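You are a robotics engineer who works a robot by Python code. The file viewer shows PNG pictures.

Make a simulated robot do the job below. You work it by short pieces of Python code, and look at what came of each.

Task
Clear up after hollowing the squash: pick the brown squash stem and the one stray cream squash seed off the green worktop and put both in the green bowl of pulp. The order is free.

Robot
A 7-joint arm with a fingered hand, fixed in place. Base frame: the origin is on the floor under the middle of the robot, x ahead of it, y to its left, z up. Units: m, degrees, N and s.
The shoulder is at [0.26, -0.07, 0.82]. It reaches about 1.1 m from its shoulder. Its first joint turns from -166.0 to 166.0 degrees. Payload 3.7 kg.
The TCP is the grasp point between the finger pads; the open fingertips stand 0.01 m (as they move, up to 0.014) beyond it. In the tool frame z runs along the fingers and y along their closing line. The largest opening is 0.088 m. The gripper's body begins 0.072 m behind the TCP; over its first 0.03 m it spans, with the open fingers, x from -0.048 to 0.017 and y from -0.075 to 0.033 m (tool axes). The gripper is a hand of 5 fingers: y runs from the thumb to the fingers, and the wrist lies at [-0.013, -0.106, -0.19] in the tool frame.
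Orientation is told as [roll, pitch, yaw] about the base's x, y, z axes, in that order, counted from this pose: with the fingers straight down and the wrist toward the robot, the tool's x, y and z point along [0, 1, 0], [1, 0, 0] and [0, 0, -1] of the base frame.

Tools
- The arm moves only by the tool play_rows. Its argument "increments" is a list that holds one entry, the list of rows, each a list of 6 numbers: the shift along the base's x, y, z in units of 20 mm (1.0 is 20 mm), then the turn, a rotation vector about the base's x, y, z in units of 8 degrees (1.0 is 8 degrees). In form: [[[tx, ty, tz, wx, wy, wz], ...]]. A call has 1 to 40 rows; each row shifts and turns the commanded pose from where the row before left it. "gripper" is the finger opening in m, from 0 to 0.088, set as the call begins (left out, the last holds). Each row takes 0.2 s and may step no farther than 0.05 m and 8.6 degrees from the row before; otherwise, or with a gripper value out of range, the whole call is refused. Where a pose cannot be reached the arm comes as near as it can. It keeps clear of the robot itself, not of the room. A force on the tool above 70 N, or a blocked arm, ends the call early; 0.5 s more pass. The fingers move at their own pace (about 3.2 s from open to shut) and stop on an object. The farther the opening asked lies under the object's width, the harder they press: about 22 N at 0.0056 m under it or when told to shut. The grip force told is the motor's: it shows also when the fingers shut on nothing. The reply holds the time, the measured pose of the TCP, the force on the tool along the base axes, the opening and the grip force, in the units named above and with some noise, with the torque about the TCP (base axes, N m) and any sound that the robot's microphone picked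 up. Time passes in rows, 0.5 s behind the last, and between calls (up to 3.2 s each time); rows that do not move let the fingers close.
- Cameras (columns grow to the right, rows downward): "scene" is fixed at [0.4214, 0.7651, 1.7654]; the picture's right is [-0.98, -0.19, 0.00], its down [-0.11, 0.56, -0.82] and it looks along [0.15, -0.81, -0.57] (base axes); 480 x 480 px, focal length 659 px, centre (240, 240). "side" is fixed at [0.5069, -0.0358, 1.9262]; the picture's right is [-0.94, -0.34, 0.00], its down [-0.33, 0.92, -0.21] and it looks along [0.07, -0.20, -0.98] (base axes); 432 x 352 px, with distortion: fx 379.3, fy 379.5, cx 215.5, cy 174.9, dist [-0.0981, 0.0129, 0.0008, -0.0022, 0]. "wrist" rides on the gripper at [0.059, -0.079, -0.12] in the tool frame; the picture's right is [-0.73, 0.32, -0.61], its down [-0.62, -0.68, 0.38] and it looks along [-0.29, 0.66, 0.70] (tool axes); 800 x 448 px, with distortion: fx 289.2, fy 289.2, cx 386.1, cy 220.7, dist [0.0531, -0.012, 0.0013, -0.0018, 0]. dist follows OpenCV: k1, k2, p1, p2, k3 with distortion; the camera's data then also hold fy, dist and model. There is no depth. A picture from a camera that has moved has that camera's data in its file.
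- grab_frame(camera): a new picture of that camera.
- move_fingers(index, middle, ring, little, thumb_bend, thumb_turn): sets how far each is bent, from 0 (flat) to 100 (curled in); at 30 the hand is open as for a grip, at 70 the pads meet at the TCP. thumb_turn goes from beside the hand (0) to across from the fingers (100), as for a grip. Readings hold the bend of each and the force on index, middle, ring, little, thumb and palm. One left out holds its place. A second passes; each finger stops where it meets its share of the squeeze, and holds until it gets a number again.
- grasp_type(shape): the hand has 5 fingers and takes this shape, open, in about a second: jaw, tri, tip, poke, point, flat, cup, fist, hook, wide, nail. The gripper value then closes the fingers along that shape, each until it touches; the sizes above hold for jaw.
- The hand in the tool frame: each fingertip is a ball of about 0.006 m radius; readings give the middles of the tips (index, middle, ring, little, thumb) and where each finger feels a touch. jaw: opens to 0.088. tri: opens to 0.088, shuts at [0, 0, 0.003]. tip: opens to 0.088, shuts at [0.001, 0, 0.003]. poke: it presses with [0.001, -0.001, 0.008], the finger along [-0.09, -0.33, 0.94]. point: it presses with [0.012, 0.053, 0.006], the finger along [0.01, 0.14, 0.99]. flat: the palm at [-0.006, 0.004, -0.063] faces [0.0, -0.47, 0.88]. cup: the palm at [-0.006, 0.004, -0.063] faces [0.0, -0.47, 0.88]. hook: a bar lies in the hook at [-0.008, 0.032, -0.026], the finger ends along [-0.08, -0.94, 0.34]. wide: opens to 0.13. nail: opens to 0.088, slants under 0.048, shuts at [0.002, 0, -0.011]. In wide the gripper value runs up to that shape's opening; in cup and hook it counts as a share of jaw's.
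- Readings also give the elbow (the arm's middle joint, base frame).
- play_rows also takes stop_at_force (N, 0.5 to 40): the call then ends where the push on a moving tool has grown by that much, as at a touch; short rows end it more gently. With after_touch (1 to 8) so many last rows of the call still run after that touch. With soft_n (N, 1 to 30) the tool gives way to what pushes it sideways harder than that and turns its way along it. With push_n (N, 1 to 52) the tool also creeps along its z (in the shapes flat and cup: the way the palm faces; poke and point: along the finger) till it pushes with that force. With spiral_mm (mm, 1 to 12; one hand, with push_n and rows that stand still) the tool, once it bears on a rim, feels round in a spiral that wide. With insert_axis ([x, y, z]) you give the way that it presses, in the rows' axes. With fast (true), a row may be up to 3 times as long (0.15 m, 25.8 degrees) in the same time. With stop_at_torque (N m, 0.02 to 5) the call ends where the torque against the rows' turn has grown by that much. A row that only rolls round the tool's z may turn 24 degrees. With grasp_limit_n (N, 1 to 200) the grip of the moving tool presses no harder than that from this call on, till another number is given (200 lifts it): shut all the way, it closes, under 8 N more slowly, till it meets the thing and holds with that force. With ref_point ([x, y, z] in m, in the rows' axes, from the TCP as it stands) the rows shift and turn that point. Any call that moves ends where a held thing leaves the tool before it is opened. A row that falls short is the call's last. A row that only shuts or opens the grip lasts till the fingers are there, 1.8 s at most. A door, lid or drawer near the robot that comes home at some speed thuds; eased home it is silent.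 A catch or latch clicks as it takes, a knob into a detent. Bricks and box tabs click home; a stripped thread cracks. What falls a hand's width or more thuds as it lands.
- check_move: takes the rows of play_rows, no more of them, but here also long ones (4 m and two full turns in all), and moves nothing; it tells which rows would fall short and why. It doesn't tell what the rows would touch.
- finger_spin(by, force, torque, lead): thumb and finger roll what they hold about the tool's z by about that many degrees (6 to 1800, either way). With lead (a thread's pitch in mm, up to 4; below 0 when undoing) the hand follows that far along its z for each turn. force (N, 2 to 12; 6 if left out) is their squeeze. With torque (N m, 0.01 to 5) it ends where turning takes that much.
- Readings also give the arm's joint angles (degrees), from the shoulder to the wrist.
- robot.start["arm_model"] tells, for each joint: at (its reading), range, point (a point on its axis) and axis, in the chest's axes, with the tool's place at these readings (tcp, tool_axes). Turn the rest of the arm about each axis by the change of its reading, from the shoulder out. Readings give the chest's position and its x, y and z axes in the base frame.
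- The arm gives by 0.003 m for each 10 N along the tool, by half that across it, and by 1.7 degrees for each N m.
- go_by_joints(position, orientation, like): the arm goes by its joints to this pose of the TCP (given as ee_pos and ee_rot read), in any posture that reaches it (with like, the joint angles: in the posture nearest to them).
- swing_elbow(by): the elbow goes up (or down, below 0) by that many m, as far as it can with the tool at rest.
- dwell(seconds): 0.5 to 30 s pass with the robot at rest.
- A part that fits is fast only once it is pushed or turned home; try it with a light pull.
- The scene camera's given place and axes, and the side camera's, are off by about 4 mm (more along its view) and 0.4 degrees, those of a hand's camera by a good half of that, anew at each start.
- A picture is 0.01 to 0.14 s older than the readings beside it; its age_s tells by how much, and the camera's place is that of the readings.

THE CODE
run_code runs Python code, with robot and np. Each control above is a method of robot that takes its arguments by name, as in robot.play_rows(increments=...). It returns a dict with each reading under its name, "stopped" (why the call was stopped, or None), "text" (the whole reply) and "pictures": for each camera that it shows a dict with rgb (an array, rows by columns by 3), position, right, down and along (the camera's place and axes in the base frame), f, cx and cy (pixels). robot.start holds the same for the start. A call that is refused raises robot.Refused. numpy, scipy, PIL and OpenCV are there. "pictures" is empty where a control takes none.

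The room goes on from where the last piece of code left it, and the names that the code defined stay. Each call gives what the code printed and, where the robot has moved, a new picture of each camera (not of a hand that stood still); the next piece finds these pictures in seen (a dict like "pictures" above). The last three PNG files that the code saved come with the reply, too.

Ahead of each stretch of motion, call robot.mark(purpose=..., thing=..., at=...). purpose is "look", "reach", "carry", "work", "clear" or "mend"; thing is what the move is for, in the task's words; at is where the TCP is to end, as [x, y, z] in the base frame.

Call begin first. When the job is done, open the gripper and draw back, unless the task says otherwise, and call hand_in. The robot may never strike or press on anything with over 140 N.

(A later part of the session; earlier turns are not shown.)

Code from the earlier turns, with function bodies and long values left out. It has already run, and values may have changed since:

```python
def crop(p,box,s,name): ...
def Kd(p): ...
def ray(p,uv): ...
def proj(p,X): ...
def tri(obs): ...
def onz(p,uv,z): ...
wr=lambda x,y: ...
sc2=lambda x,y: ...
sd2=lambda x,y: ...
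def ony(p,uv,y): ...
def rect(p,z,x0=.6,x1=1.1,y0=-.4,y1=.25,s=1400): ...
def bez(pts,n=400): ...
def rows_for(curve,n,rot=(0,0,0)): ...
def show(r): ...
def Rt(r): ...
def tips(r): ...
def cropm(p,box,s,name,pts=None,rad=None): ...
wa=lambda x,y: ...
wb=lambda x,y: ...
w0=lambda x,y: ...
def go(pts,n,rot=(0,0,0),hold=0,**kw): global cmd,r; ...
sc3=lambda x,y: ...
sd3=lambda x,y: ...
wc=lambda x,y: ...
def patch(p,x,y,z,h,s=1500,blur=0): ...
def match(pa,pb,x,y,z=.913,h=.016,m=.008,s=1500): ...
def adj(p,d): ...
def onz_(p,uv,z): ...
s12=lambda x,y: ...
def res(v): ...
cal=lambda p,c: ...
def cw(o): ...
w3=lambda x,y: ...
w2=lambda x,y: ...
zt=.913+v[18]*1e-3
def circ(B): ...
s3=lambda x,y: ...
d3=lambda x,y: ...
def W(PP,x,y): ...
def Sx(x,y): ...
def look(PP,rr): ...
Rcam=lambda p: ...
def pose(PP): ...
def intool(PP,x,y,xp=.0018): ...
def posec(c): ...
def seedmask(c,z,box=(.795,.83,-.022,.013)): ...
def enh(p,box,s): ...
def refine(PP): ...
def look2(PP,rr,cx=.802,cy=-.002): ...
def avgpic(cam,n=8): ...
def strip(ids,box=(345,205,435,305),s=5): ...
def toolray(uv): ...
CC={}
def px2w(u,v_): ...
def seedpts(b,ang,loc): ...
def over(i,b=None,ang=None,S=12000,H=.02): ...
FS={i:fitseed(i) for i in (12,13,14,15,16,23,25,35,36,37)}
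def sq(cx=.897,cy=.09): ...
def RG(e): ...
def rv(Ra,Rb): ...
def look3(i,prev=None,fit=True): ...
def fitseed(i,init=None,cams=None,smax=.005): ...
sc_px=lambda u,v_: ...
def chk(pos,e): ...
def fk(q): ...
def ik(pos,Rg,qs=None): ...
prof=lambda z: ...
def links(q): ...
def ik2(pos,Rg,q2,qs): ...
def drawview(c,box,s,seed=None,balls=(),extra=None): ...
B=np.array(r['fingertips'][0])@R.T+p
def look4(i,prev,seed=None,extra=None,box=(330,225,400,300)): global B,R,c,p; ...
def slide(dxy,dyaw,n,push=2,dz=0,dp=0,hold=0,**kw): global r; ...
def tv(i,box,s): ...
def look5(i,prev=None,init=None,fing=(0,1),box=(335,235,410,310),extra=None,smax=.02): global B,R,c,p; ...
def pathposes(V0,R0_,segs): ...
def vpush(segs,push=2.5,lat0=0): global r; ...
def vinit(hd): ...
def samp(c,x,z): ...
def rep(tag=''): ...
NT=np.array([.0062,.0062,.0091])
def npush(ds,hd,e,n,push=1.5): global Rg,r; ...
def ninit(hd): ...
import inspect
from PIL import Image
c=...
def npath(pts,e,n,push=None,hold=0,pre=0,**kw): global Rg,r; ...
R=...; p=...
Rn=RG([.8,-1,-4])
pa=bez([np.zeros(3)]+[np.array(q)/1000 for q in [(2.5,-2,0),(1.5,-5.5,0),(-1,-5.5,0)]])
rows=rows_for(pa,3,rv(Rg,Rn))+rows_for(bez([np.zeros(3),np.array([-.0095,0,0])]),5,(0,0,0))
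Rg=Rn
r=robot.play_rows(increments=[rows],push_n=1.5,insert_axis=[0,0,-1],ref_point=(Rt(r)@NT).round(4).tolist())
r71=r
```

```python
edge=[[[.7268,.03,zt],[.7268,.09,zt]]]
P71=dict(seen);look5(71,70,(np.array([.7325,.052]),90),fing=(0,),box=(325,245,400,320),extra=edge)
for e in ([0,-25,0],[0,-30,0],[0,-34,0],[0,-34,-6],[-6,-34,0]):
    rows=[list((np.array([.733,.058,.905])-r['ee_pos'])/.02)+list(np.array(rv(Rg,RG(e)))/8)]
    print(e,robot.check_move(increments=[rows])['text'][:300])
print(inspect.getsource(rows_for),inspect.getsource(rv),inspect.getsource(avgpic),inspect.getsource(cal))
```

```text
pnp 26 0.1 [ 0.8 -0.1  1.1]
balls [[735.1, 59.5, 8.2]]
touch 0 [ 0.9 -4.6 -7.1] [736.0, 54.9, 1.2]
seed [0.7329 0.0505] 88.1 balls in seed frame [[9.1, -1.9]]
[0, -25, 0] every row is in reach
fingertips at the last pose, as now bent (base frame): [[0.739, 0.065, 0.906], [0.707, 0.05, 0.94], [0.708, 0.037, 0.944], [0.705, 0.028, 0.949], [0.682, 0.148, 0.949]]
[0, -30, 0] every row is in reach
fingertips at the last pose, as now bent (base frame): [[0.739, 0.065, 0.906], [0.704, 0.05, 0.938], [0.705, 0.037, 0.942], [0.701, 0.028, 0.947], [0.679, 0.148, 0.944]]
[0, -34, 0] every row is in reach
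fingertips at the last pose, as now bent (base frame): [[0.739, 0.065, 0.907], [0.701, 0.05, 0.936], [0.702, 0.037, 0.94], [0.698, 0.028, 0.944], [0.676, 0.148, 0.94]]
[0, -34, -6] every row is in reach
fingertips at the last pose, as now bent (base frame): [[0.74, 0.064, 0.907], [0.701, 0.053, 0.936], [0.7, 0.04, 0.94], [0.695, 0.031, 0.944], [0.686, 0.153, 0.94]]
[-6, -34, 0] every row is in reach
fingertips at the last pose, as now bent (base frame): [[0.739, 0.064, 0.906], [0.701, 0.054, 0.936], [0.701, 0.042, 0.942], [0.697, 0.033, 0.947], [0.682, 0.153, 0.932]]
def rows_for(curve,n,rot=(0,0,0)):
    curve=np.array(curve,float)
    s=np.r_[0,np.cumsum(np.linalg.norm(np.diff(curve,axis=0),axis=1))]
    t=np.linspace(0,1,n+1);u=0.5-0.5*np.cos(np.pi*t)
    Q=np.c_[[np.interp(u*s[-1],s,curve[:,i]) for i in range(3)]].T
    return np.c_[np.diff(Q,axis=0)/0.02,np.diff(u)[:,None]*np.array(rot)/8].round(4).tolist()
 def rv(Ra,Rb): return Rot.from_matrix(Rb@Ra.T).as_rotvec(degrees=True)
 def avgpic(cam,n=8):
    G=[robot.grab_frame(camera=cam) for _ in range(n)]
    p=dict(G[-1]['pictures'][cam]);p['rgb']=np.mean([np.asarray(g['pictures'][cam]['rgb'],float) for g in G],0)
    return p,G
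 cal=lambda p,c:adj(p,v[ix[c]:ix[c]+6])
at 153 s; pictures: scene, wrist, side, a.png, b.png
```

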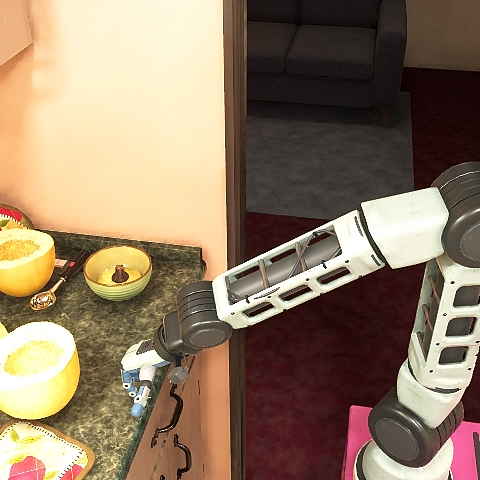

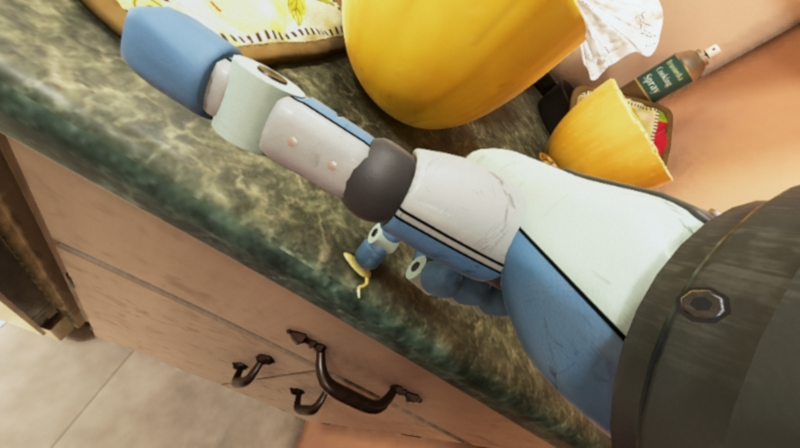

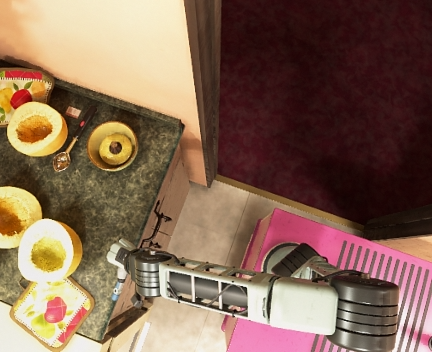

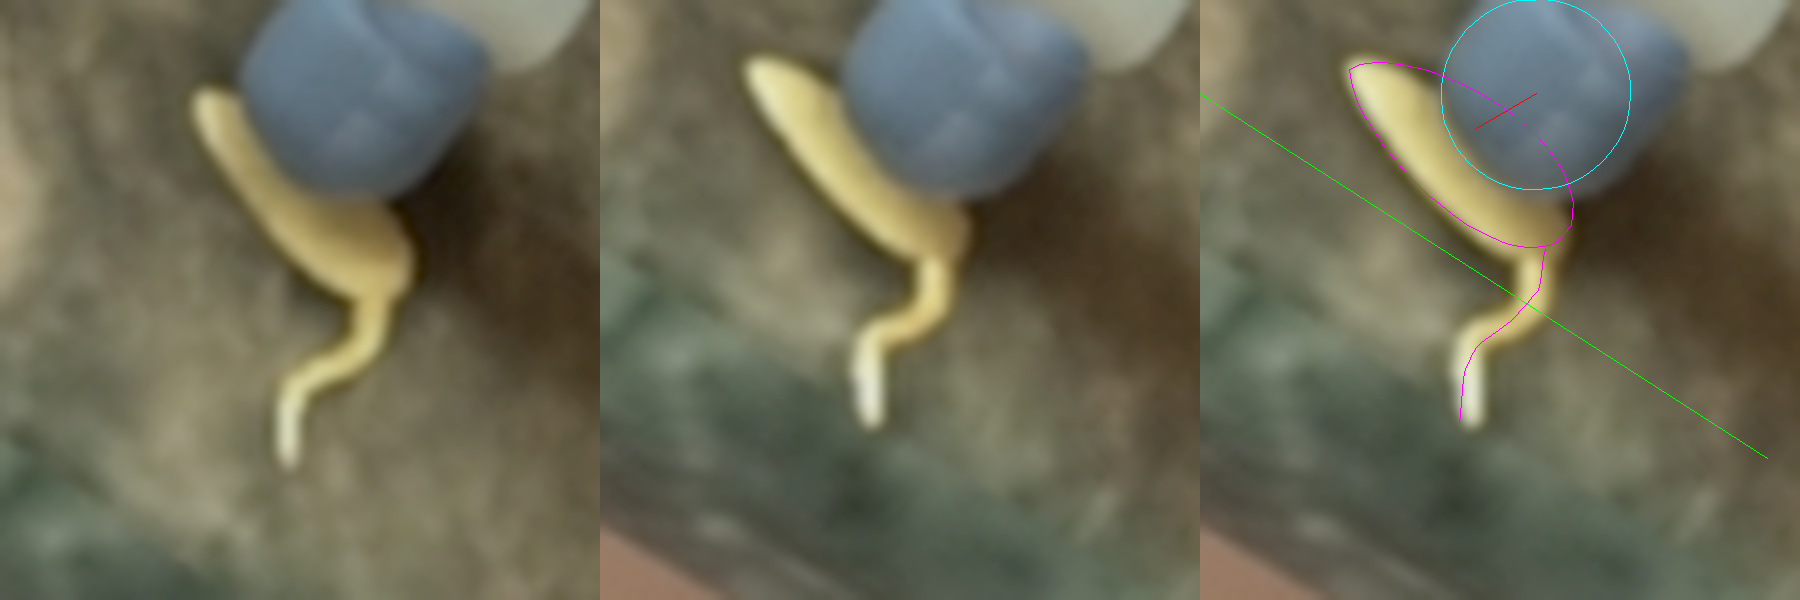

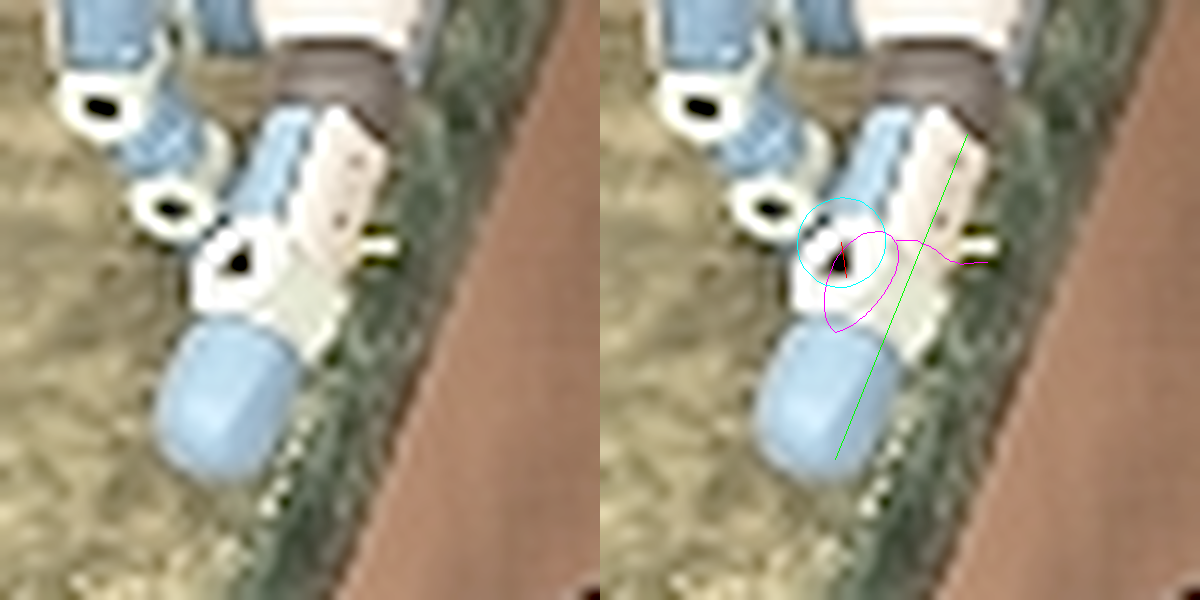

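```python
robot.mark(purpose='reach',thing='squash seed',at=[0.7335,0.056,0.905])
cmd=np.array(r71['ee_pos'])-[0,0,.0005];Rn=RG([0,-18,0])
go([cmd+[.003,0,.004],[.7335,.056,.928]],7,rot=rv(Rg,Rn));Rg=Rn;r72=r
```

```text
t: 155.0
ee_pos: [0.7324, 0.056, 0.9285]
ee_rot: [-0.1, -17.7, 0.0]
ft_force: [0.5, 0.3, -0.2]
ft_torque: [0.02, 0.0, -0.04]
width: 0.0948
finger_force: 0.0
shape: fingers
bend: [70.0, 96.0, 95.0, 96.0, 35.0, 7.0]
finger forces: [0.0, 0.1, 0.1, 0.1, 0.0, 0.0]
fingertips: [[0.0077, 0.006, 0.0017], [-0.0071, -0.0091, -0.0436], [-0.0213, -0.0067, -0.0452], [-0.03, -0.0074, -0.0514], [0.0897, -0.027, -0.0609]]
joint angles: [42.8, -15.6, 53.7, 134.3, -21.7, 1.5, 37.4]
elbow: [0.2084, 0.026, 1.2759]
joints allow a turn about the tool's z of: [210.0, -10.0]
chest position: [0.2615, 0.0008, 0.819]
chest axes: [[1.0, 0.0, -0.0008], [0.0, 1.0, 0.0], [0.0008, 0.0, 1.0]]
at 155 s; pictures: scene, wrist, side
```

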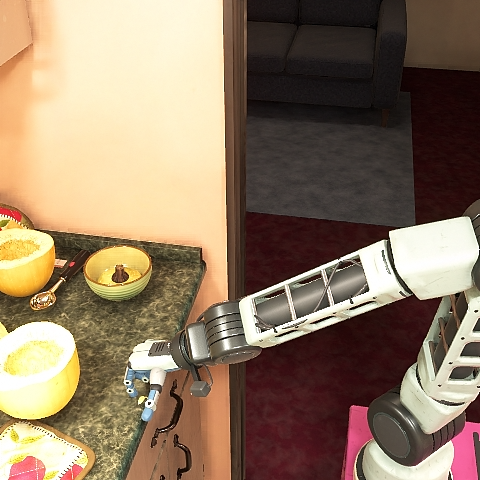

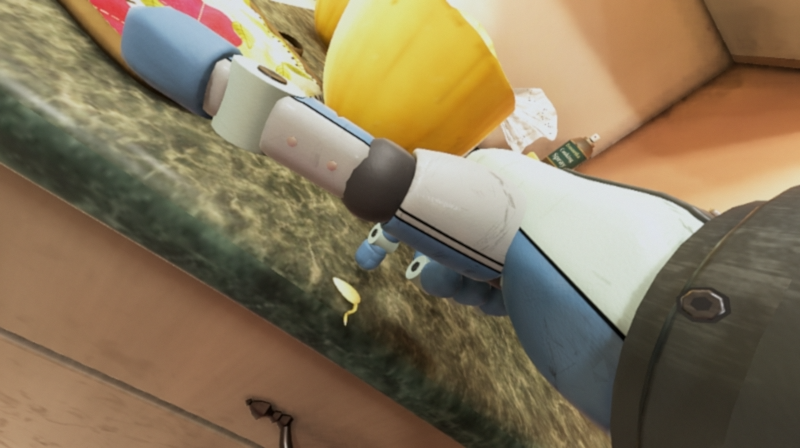

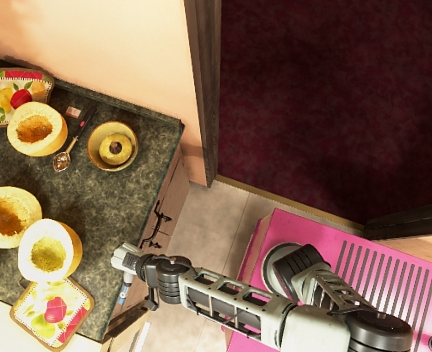

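```python
P72=dict(seen);look5(72,None,(np.array([.732,.0505]),88),fing=(0,),box=(305,245,390,330),extra=edge)
```

```text
pnp 83 0.1 [ 0.8 -0.1  0.7]
balls [[739.4, 63.6, 19.8]]
seed [0.7294 0.0502] 80.6 balls in seed frame [[14.8, -7.7]]
at 155 s; pictures: a.png, b.png
```

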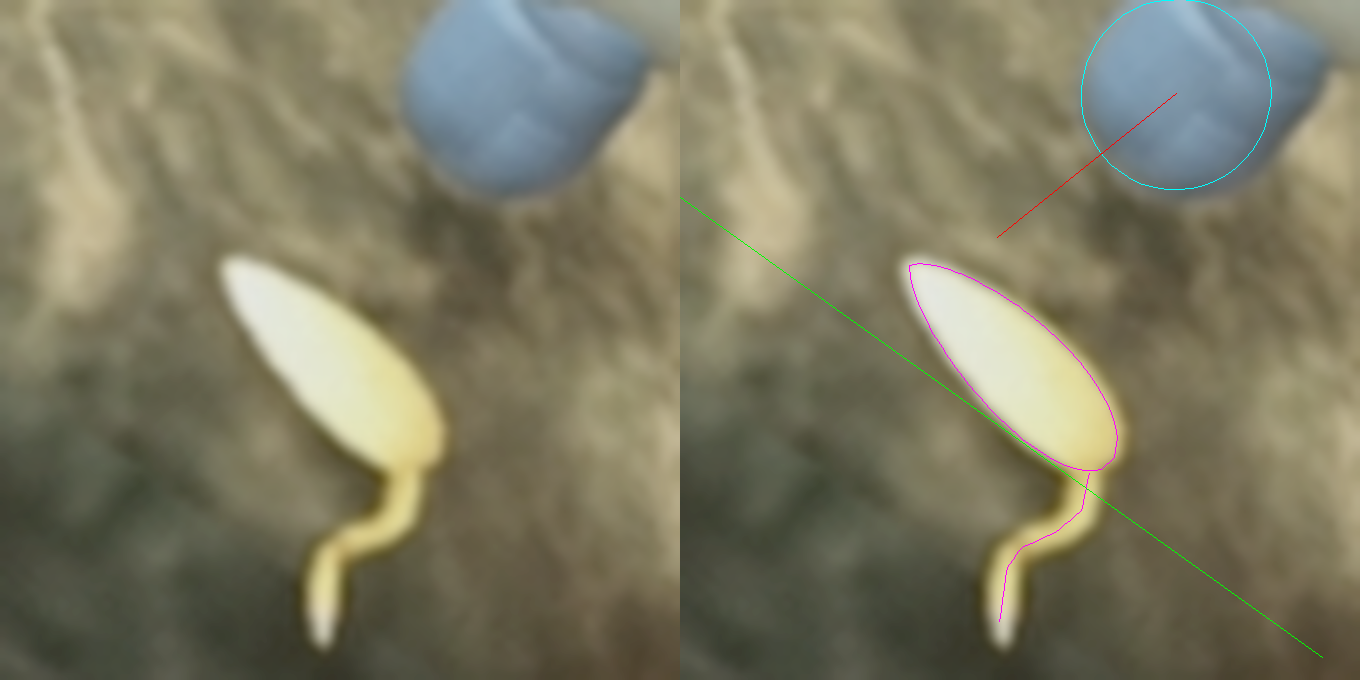

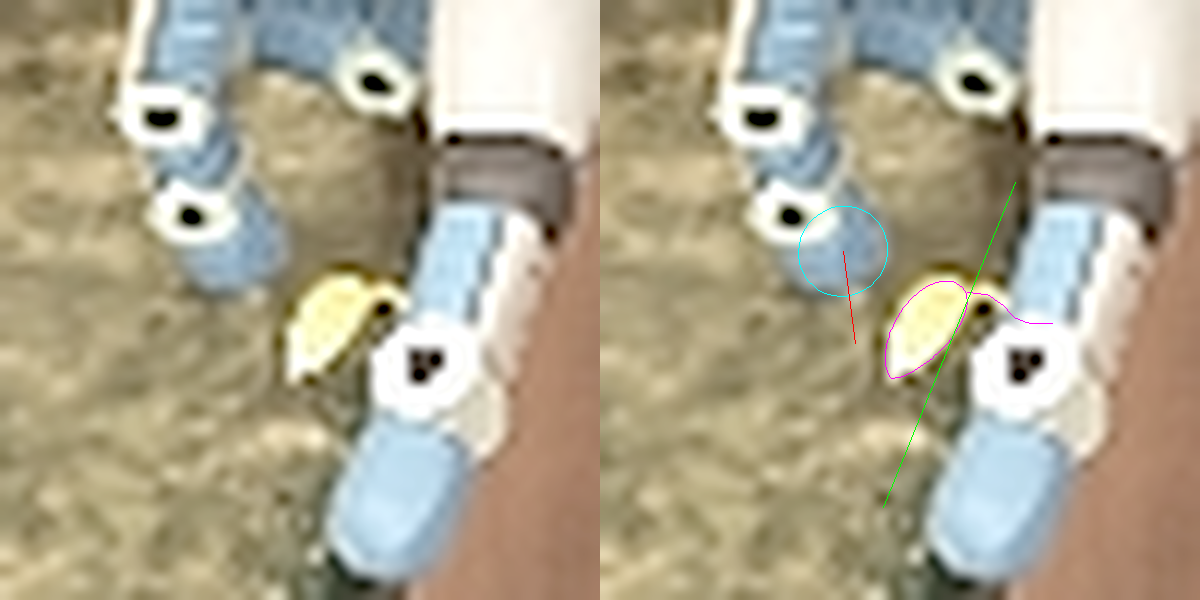

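```python
r=robot.grasp_type(shape='nail');print(r['t'],r['width'],r['bend'],r['fingertips'])
r73a=r
```

```text
155.9 0.0841 [33.0, 93.0, 95.0, 96.0, 30.0, 92.0] [[0.002, 0.0444, 0.0034], [-0.0075, -0.0039, -0.0405], [-0.0213, -0.0067, -0.0452], [-0.03, -0.0074, -0.0514], [0.0079, -0.051, 0.0008]]
at 156 s; pictures: scene, wrist, side
```

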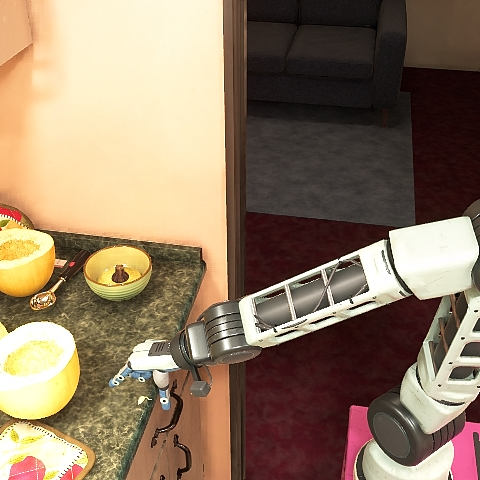

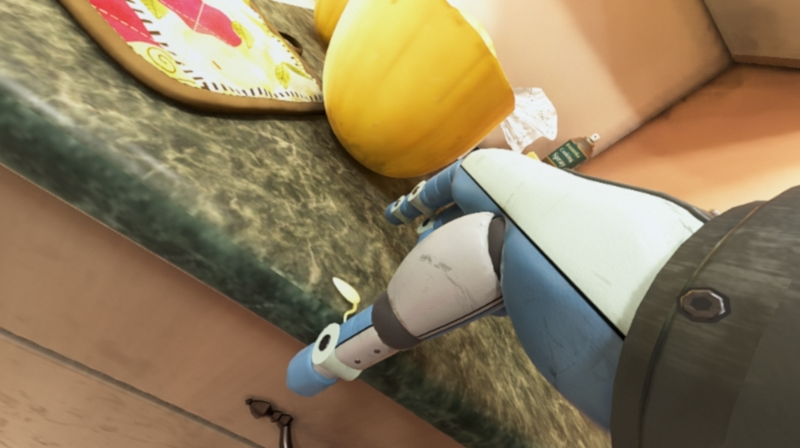

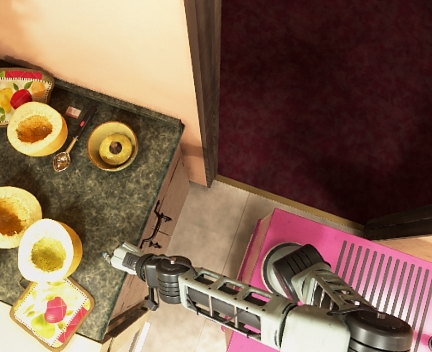

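```python
tgt=np.array([.7328,.0560,.9135])
rows=[[0]*6]*7+rows_for(bez([cmd,tgt]),9,(0,0,0))
r=robot.play_rows(increments=[rows],gripper=.012);cmd=tgt;show(r);r73=r
```

```text
t: 161.0
ee_pos: [0.7329, 0.057, 0.9139]
ee_rot: [0.0, -17.7, 0.1]
ft_force: [0.1, -0.1, 0.1]
ft_torque: [0.01, -0.01, 0.0]
width: 0.0118
finger_force: 0.1
shape: nail
bend: [73.0, 93.0, 95.0, 96.0, 50.0, 100.0]
finger forces: [0.1, 0.1, 0.0, 0.0, 0.1, 0.1]
fingertips: [[0.0018, 0.0121, -0.01], [-0.0067, -0.0025, -0.0391], [-0.0207, -0.0059, -0.0474], [-0.0307, -0.0072, -0.0524], [0.002, -0.0122, -0.0111]]
joint angles: [48.5, -16.1, 59.1, 135.7, -21.2, -1.1, 37.8]
elbow: [0.2157, 0.0332, 1.2754]
joints allow a turn about the tool's z of: [210.0, -10.0]
chest position: [0.2615, 0.0008, 0.819]
chest axes: [[1.0, 0.0, -0.0008], [0.0, 1.0, 0.0], [0.0008, 0.0, 1.0]]
at 161 s; pictures: scene, wrist, side
```

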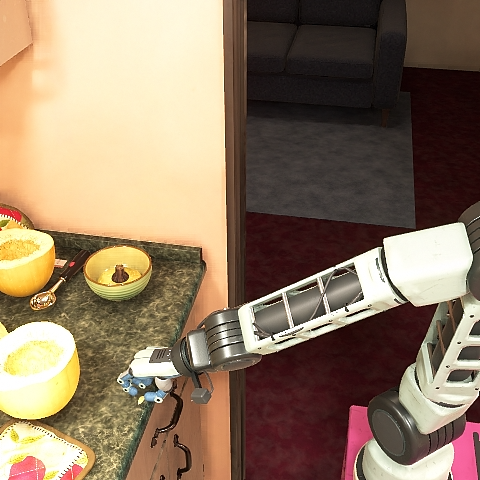

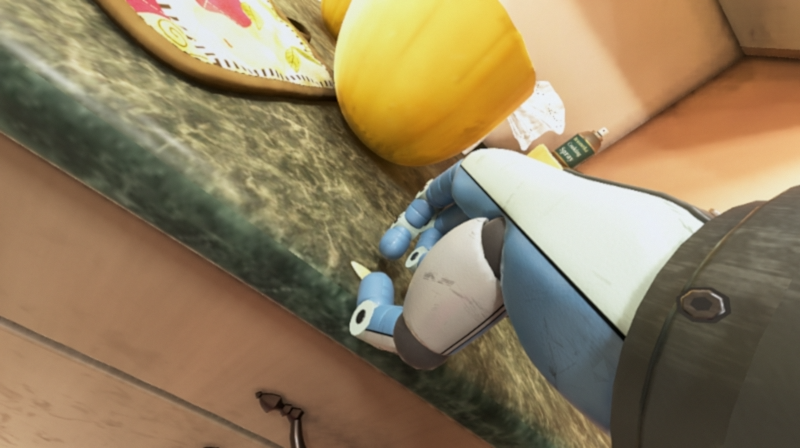

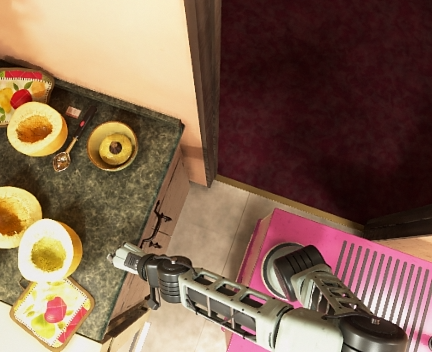

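```python
def look6(i,fs=None,box=(320,232,405,317),n=6):
    global B,p,R,c
    PP=globals()['P%d'%i];q=globals()['r%d'%i]
    c,k,e=refine(PP);CC[i]=c;p,R=posec(c);print('pnp',k,round(e,2),((p-q['ee_pos'])*1000).round(1))
    s,G=avgpic('scene',n);g=G[-1];ft=np.array(g.get('fingertips',q['fingertips']))
    print('t',g.get('t'),'w',g.get('width'),'ff',g.get('finger forces',g.get('finger_forces')),'tips',(ft[[0,4]]*1000).round(1).tolist(),'dist',round(np.linalg.norm(ft[0]-ft[4])*1000,1))
    B=ft[[0,4]]@R.T+p;U=lambda X:[round((.7268-X[0])*1000,1),round(X[1]*1000,1),round((X[2]-zt)*1000,1)]
    print('index u,y,z',U(B[0]),'thumb',U(B[1]))
    for kk in (0,4):
        T=[x['touch'][kk] for x in G if x.get('touch') and x['touch'][kk] is not None and not isinstance(x['touch'][kk],str)]
        if T: t=np.mean(T,0);print('touch',kk,len(T),'tool rel',((t-ft[kk])*1000).round(1),'u,y,z',U(R@t+p))
    w,_=avgpic('wrist',4);c=dict(c);c['rgb']=w['rgb'];CC[i]=c
    Image.fromarray(np.hstack([enh(c,box,9),drawview(c,box,9,fs,list(B),edge)])).save('a.png')
    s=cal(s,'scene');SS[i]=s;u=proj(s,B.mean(0))[0].round().astype(int);bx=(u[0]-22,u[1]-20,u[0]+22,u[1]+20)
    Image.fromarray(np.hstack([enh(s,bx,18),drawview(s,bx,18,fs,list(B),edge)])).save('b.png')
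SS={}
P73=dict(seen);look6(73,FS[72])
```

```text
pnp 83 0.12 [ 0.3 -1.3 -0.4]
t None w None ff None tips [[1.8, 12.1, -10.0], [2.0, -12.2, -11.1]] dist 24.3
index u,y,z [np.float64(-14.9), np.float64(57.5), np.float64(17.1)] thumb [np.float64(8.6), np.float64(57.7), np.float64(10.8)]
at 161 s; pictures: a.png, b.png
```

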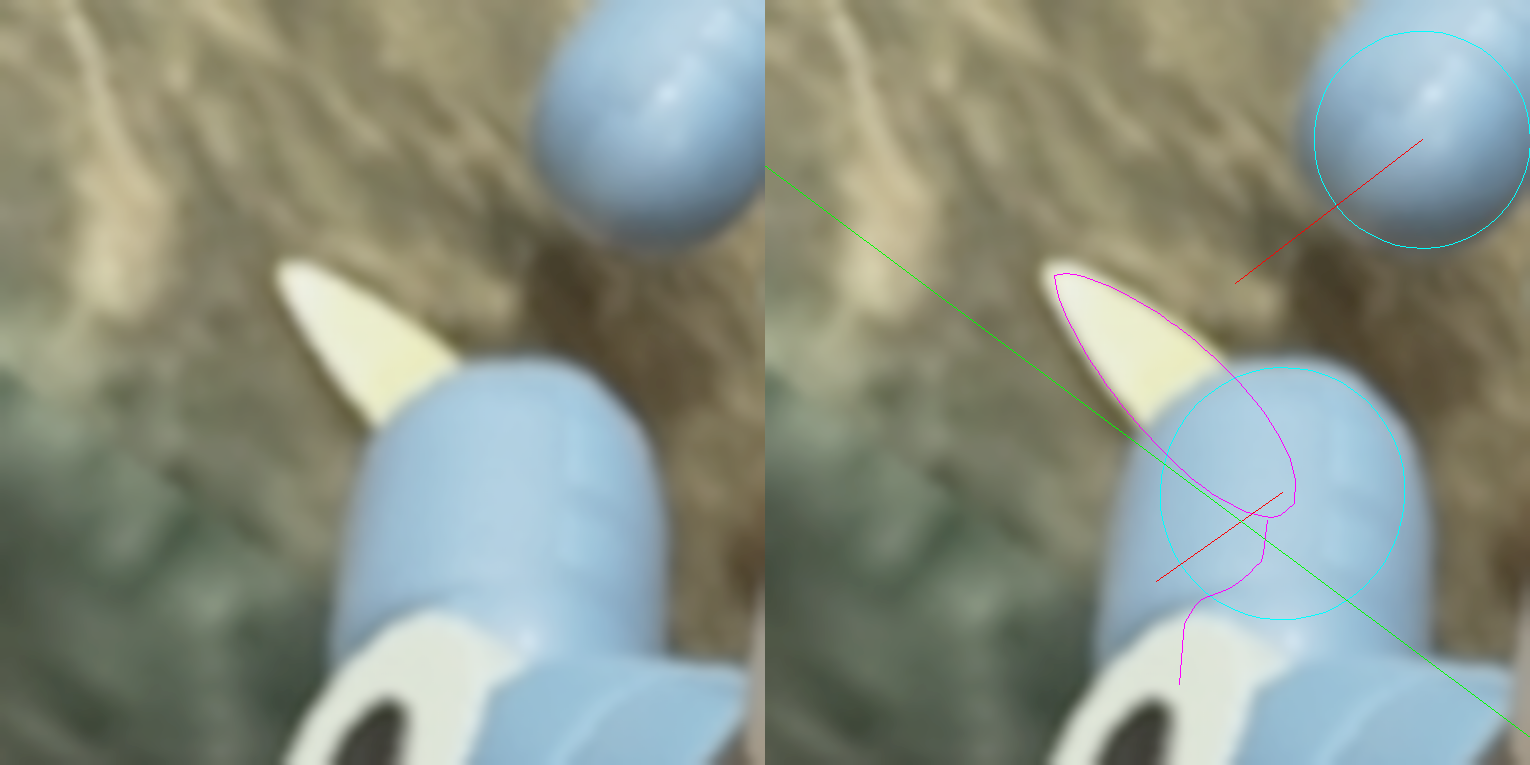

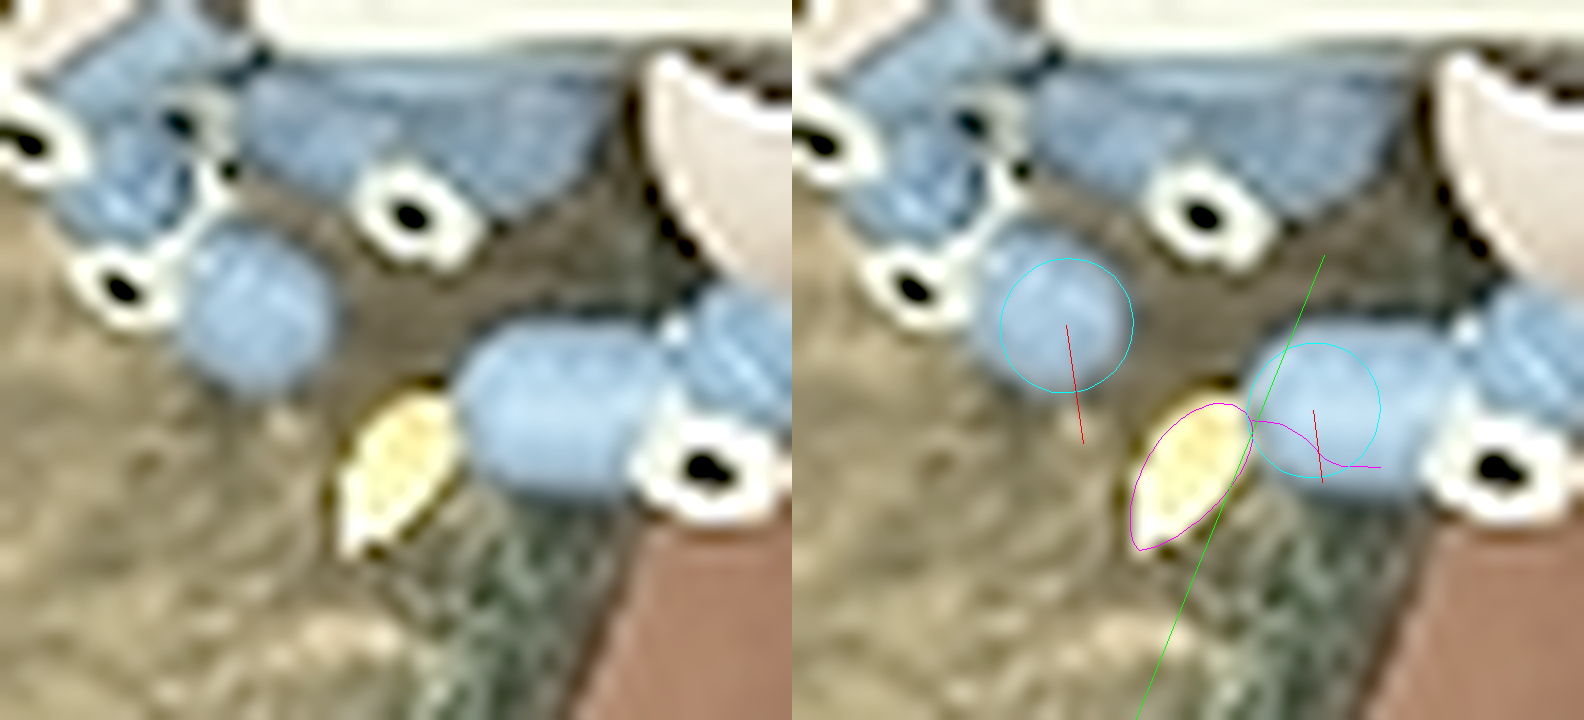

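```python
w=CC[73]
Image.fromarray(enh(w,(335,195,455,350),7)).save('a.png')
s=SS[73];u=proj(s,B.mean(0))[0].round().astype(int);print(u)
```

```text
[141 394]
at 161 s; pictures: a.png
```

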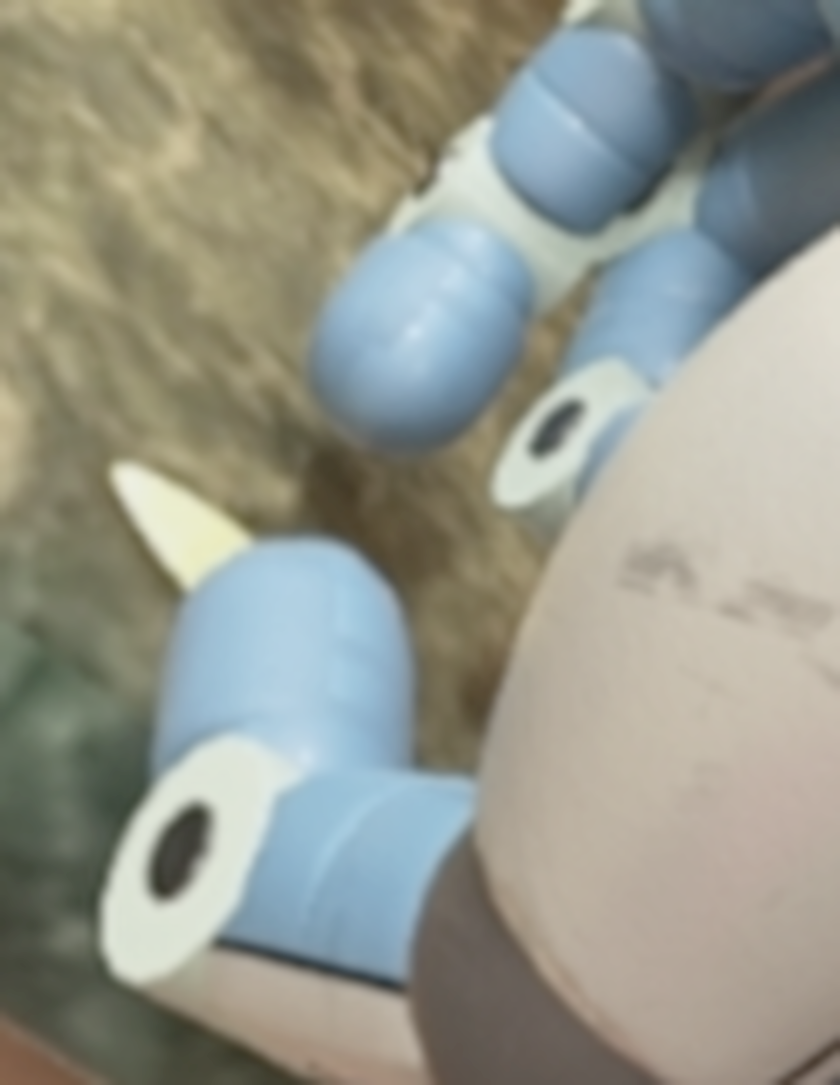

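```python
from scipy.optimize import least_squares
wp=lambda x,y:np.array([335+x/7-.5,195+y/7-.5]);sp=lambda x,y:np.array([119+x/18-.5,374+y/18-.5])
D,e=tri([(w,wp(184,853)),(s,sp(705,470))]);print(D,e,'tool',((D-p)@R*1000).round(1))
pts=[wp(*q) for q in [(232,737),(190,750),(150,790),(118,848),(102,915),(108,965),(135,986),(175,972),(215,935),(250,875),(270,810),(262,755)]]
def res(x):
    a=R@np.array([1,x[0],x[1]]);a/=np.linalg.norm(a);o=[]
    e1=np.cross(a,[0,0,1]);e1/=np.linalg.norm(e1);e2=np.cross(a,e1);C=D+(x[3]*e1+x[4]*e2)/1000
    for q in pts:
        O,d=ray(w,q);X=O+d*((D-O)@a)/(d@a);o.append(np.linalg.norm(X-C)*1000-x[2])
    return o
for x0 in ([0,0,8,0,0],[.3,.3,8,0,0]):
    f=least_squares(res,x0);a=np.array([1,*f.x[:2]]);a/=np.linalg.norm(a);print(f.x.round(2),a.round(3),np.std(f.fun).round(2))
Dt=(D-p)@R*1000;M=np.array(r73['fingertips'][4])*1000;hw=(Dt-M)@a;l=M-(Dt-hw*a);print('half width',hw.round(1),'link',l.round(1),np.linalg.norm(l).round(1),'base',(R@l).round(1),'axis base',(R@a).round(3))
```

```text
[0.6993 0.0618 0.9203] [0.0004, 0.0004] tool [  6.  -30.3 -16.6]
[-0.14 -0.08  7.06  0.03  0.66] [ 0.988 -0.135 -0.075] 0.07
[-0.14 -0.08  7.06  0.03  0.66] [ 0.988 -0.135 -0.075] 0.07
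half width 6.8 link [ 2.7 17.2  5. ] 18.1 base [17.9  2.7  0.4] axis base [-0.149  0.989  0.031]
at 161 s; pictures: none, as the robot has not moved
```

```python
import re
seenid=set()
L=[]
for k,q in list(globals().items()):
    qs=q if isinstance(q,list) else [q]
    for j,x in enumerate(qs):
        if isinstance(x,dict) and 'fingertips' in x and 't' in x and id(x) not in seenid:
            seenid.add(id(x));L.append((x['t'],k,x))
L.sort(key=lambda z:z[0])
for t_,k,q in L:
    if t_>47 and not (81<t_<100): continue
    t=q.get('touch');tt=[]
    if t:
        for kk in range(5):
            if t[kk] is not None and not isinstance(t[kk],str): tt.append((kk,((np.array(t[kk])-q['fingertips'][kk])*1000).round(1).tolist()))
    ft=np.array(q['fingertips'])*1000
    print(t_,k,q.get('shape'),q['ee_rot'],'w',q['width'],'grip',q['finger_force'],q.get('finger forces',q.get('finger_forces')),ft[[0,4]].round(1).tolist(),tt)
```

```text
0.0 S jaw [0.0, 0.0, -0.1] w 0.0878 grip 0.1 [0.1, 0.0, 0.0, 0.0, 0.0, 0.0] [[4.5, 48.6, 1.8], [-0.3, -49.7, 0.9]] []
5.8 r1 jaw [0.1, 0.0, -0.1] w 0.0438 grip 0.0 [0.1, 0.1, 0.1, 0.0, 0.1, 0.0] [[5.2, 27.2, 2.5], [-0.3, -28.5, 1.8]] []
9.2 r2 jaw [0.1, 0.0, 0.0] w 0.0149 grip 5.9 [1.2, 2.9, 0.0, 0.0, 3.2, 0.1] [[5.5, 10.2, 2.5], [0.5, -11.6, 2.1]] [(0, [-4.2, -1.5, 3.2]), (1, [0.9, -4.1, 2.6]), (4, [-2.7, 3.3, 2.2])]
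10.4 r3 jaw [0.1, 0.0, -0.1] w 0.0059 grip 0.0 [0.0, 0.1, 0.0, 0.0, 0.0, 0.0] [[4.9, 8.3, 3.4], [-0.2, -7.9, 2.5]] []
12.7 r4 jaw [0.1, 0.1, -0.1] w 0.0317 grip 0.1 [0.1, 0.1, 0.0, 0.0, 0.0, 0.0] [[4.6, 23.3, 4.2], [0.7, -23.2, 2.0]] []
14.8 r5 jaw [0.1, 0.0, -0.1] w 0.0177 grip 3.2 [3.1, 1.0, 0.0, 0.0, 4.0, 0.0] [[5.1, 15.8, 4.5], [-0.1, -18.1, 2.3]] [(0, [0.0, -3.5, -0.1]), (1, [2.8, -3.6, 1.6]), (4, [-0.1, 3.7, 1.6])]
19.4 r6 jaw [0.1, 0.1, -0.1] w 0.018 grip 3.9 [3.3, 0.9, 0.0, 0.1, 4.2, 0.1] [[5.1, 15.8, 4.5], [-0.1, -18.1, 2.3]] [(0, [-0.5, -3.5, 0.5]), (1, [3.1, -3.9, 1.7]), (4, [-0.3, 3.9, 1.3])]
29.1 r7 nail [0.1, 0.0, 5.2] w 0.021 grip 0.0 [0.1, 0.0, 0.0, 0.0, 0.0, 0.0] [[2.1, 16.1, -11.3], [1.4, -17.1, -11.2]] []
30.3 r8 nail [0.1, 0.0, 5.2] w 0.021 grip 0.1 [0.0, 0.0, 0.0, 0.1, 0.0, 0.0] [[2.1, 16.1, -11.3], [1.4, -17.1, -11.2]] []
34.6 r9 nail [0.2, -0.1, 5.2] w 0.0002 grip 4.9 [0.0, 0.0, 0.0, 0.1, 0.0, 0.0] [[5.5, 0.6, -10.4], [2.1, -8.0, -12.9]] []
35.9 r10 nail [0.1, 0.0, 5.2] w 0.0002 grip 4.7 [0.0, 0.0, 0.1, 0.1, 0.0, 0.0] [[3.4, 1.1, -10.9], [2.1, -8.0, -12.9]] []
37.2 r11 nail [0.0, -2.0, 16.4] w 0.0131 grip 0.0 [0.1, 0.0, 0.0, 0.0, 0.0, 0.0] [[1.8, 13.6, -9.9], [1.2, -13.0, -12.6]] []
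39.6 r12 nail [-0.3, -8.1, 16.8] w 0.0138 grip 0.1 [0.1, 0.1, 0.1, 0.0, 4.3, 0.0] [[1.8, 13.6, -9.9], [2.6, -12.5, -12.2]] [(4, [-2.6, -1.8, 6.4])]
41.7 r13 nail [-0.2, -8.1, 16.8] w 0.0045 grip 0.2 [0.1, 0.0, 0.0, 0.0, 3.3, 0.0] [[3.3, 7.9, -10.2], [1.8, -7.8, -12.1]] [(4, [-0.2, -1.3, 6.0])]
43.3 r14 nail [0.0, -3.8, 16.8] w 0.0087 grip 0.1 [0.1, 0.0, 0.0, 0.1, 2.7, 0.0] [[2.4, 9.9, -10.4], [1.6, -12.0, -11.0]] [(4, [0.1, -0.1, 6.3])]
45.5 r15 nail [-0.1, -1.2, 16.8] w 0.0031 grip 3.7 [2.6, 0.1, 0.0, 0.0, 0.0, 0.0] [[3.3, 5.4, -11.3], [1.8, -6.8, -12.6]] [(0, [2.7, -4.9, 2.5])]
46.5 r16 nail [-0.1, -1.2, 16.8] w 0.0023 grip 0.1 [0.0, 0.1, 0.0, 0.1, 0.1, 0.0] [[2.8, 7.0, -9.7], [2.3, -8.2, -11.2]] []
81.6 r40 nail [-5.0, -5.2, 36.0] w 0.0033 grip 0.1 [1.1, 0.0, 0.0, 0.0, 4.0, 0.0] [[2.6, 7.6, -11.2], [0.8, -8.3, -12.7]] [(0, [3.3, -4.9, 6.1]), (4, [2.8, -1.9, 6.5])]
91.3 r41 fingers [-4.9, -35.2, -40.1] w 0.0726 grip 0.0 [0.0, 0.0, 0.0, 0.0, 0.1, 0.0] [[7.5, 35.8, 5.7], [11.3, -51.0, 1.3]] []
94.1 r42 fingers [-4.9, -35.2, -40.1] w 0.0604 grip 0.0 [0.1, 0.0, 0.1, 0.0, 0.0, 0.0] [[5.4, 24.2, 6.9], [24.9, -49.3, 1.2]] []
95.8 r43 fingers [-4.9, -35.0, -40.0] w 0.0902 grip 0.0 [0.0, 0.0, 0.0, 0.0, 0.1, 0.0] [[6.1, 21.6, 6.8], [79.0, -37.1, -38.2]] []
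96.8 r44 fingers [-4.9, -35.0, -40.0] w 0.1024 grip 0.1 [0.0, 0.0, 0.0, 0.0, 0.1, 0.0] [[5.9, 19.5, 7.1], [89.7, -27.0, -60.9]] []
98.6 r45 fingers [-4.9, -35.1, -40.2] w 0.1025 grip 0.1 [0.1, 0.0, 0.0, 0.0, 0.0, 0.1] [[5.9, 19.5, 7.1], [89.7, -27.0, -60.9]] []
at 161 s; pictures: none, as the robot has not moved
```

```python
NT=np.array([.002,.008,-.004])
r=r73
npath([(-.5,1.1,-2),(-.5,1.1,-8.2)],[0,-18,-4],5)
npath([(0,0,-.01)],[0,-18,-4],2,push=1.5);r74=r;show(r)
```

```text
162.3 None [0.7322, 0.0579, 0.9071] [-0.1, -17.5, -3.7] F [-0.2, -0.4, 0.0] ff [0.0, 0.0, 0.0, 0.0, 0.0, 0.1] nail [738.7  59.5   3.7]
162.9 None [0.7315, 0.0568, 0.9057] [-0.1, -17.5, -3.7] F [-0.3, 0.7, 0.0] ff [0.0, 0.0, 0.1, 0.1, 0.1, 0.1] nail [738.   58.4   2.3]
t: 162.9
ee_pos: [0.7315, 0.0568, 0.9057]
ee_rot: [-0.1, -17.5, -3.7]
ft_force: [-0.3, 0.7, 0.0]
mean force: [-0.12, -0.13, 0.11]
ft_torque: [0.02, 0.0, -0.01]
width: 0.0118
finger_force: 0.0
shape: nail
bend: [73.0, 93.0, 95.0, 96.0, 50.0, 100.0]
finger forces: [0.0, 0.0, 0.1, 0.1, 0.1, 0.1]
fingertips: [[0.0018, 0.0121, -0.01], [-0.0067, -0.0025, -0.0391], [-0.0207, -0.0059, -0.0474], [-0.0307, -0.0072, -0.0524], [0.002, -0.0122, -0.0111]]
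joint angles: [55.8, -19.3, 66.1, 136.0, -18.4, -0.6, 40.0]
elbow: [0.2165, 0.0642, 1.2689]
joints allow a turn about the tool's z of: [210.0, -20.0]
chest position: [0.2615, 0.0009, 0.819]
chest axes: [[1.0, 0.0, -0.0008], [0.0, 1.0, -0.0001], [0.0008, 0.0001, 1.0]]
at 163 s; pictures: scene, wrist, side
```

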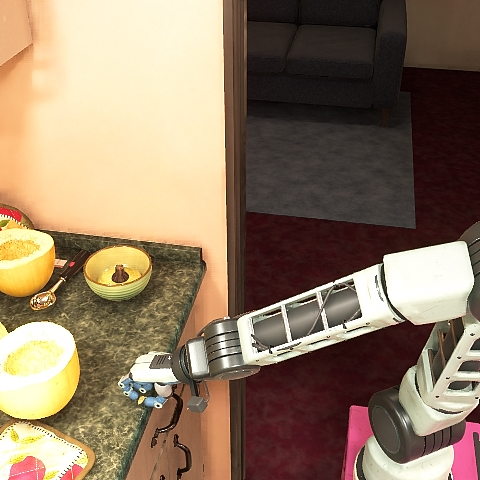

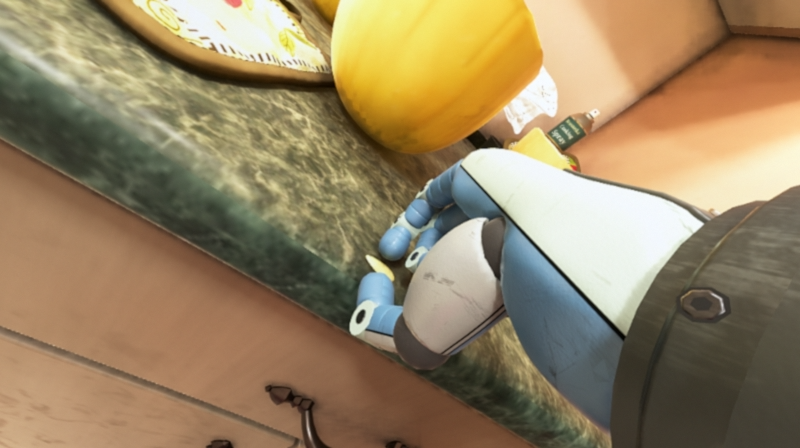

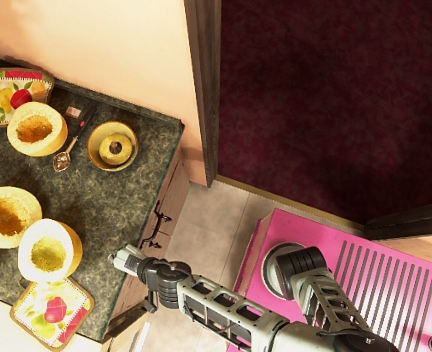

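```python
P74=dict(seen);look6(74,FS[72])
```

```text
pnp 81 0.11 [ 0.6  1.1 -0.4]
t None w None ff None tips [[1.8, 12.1, -10.0], [2.0, -12.2, -11.1]] dist 24.3
index u,y,z [np.float64(-13.9), np.float64(59.1), np.float64(8.8)] thumb [np.float64(9.5), np.float64(60.9), np.float64(2.6)]
at 163 s; pictures: a.png, b.png
```

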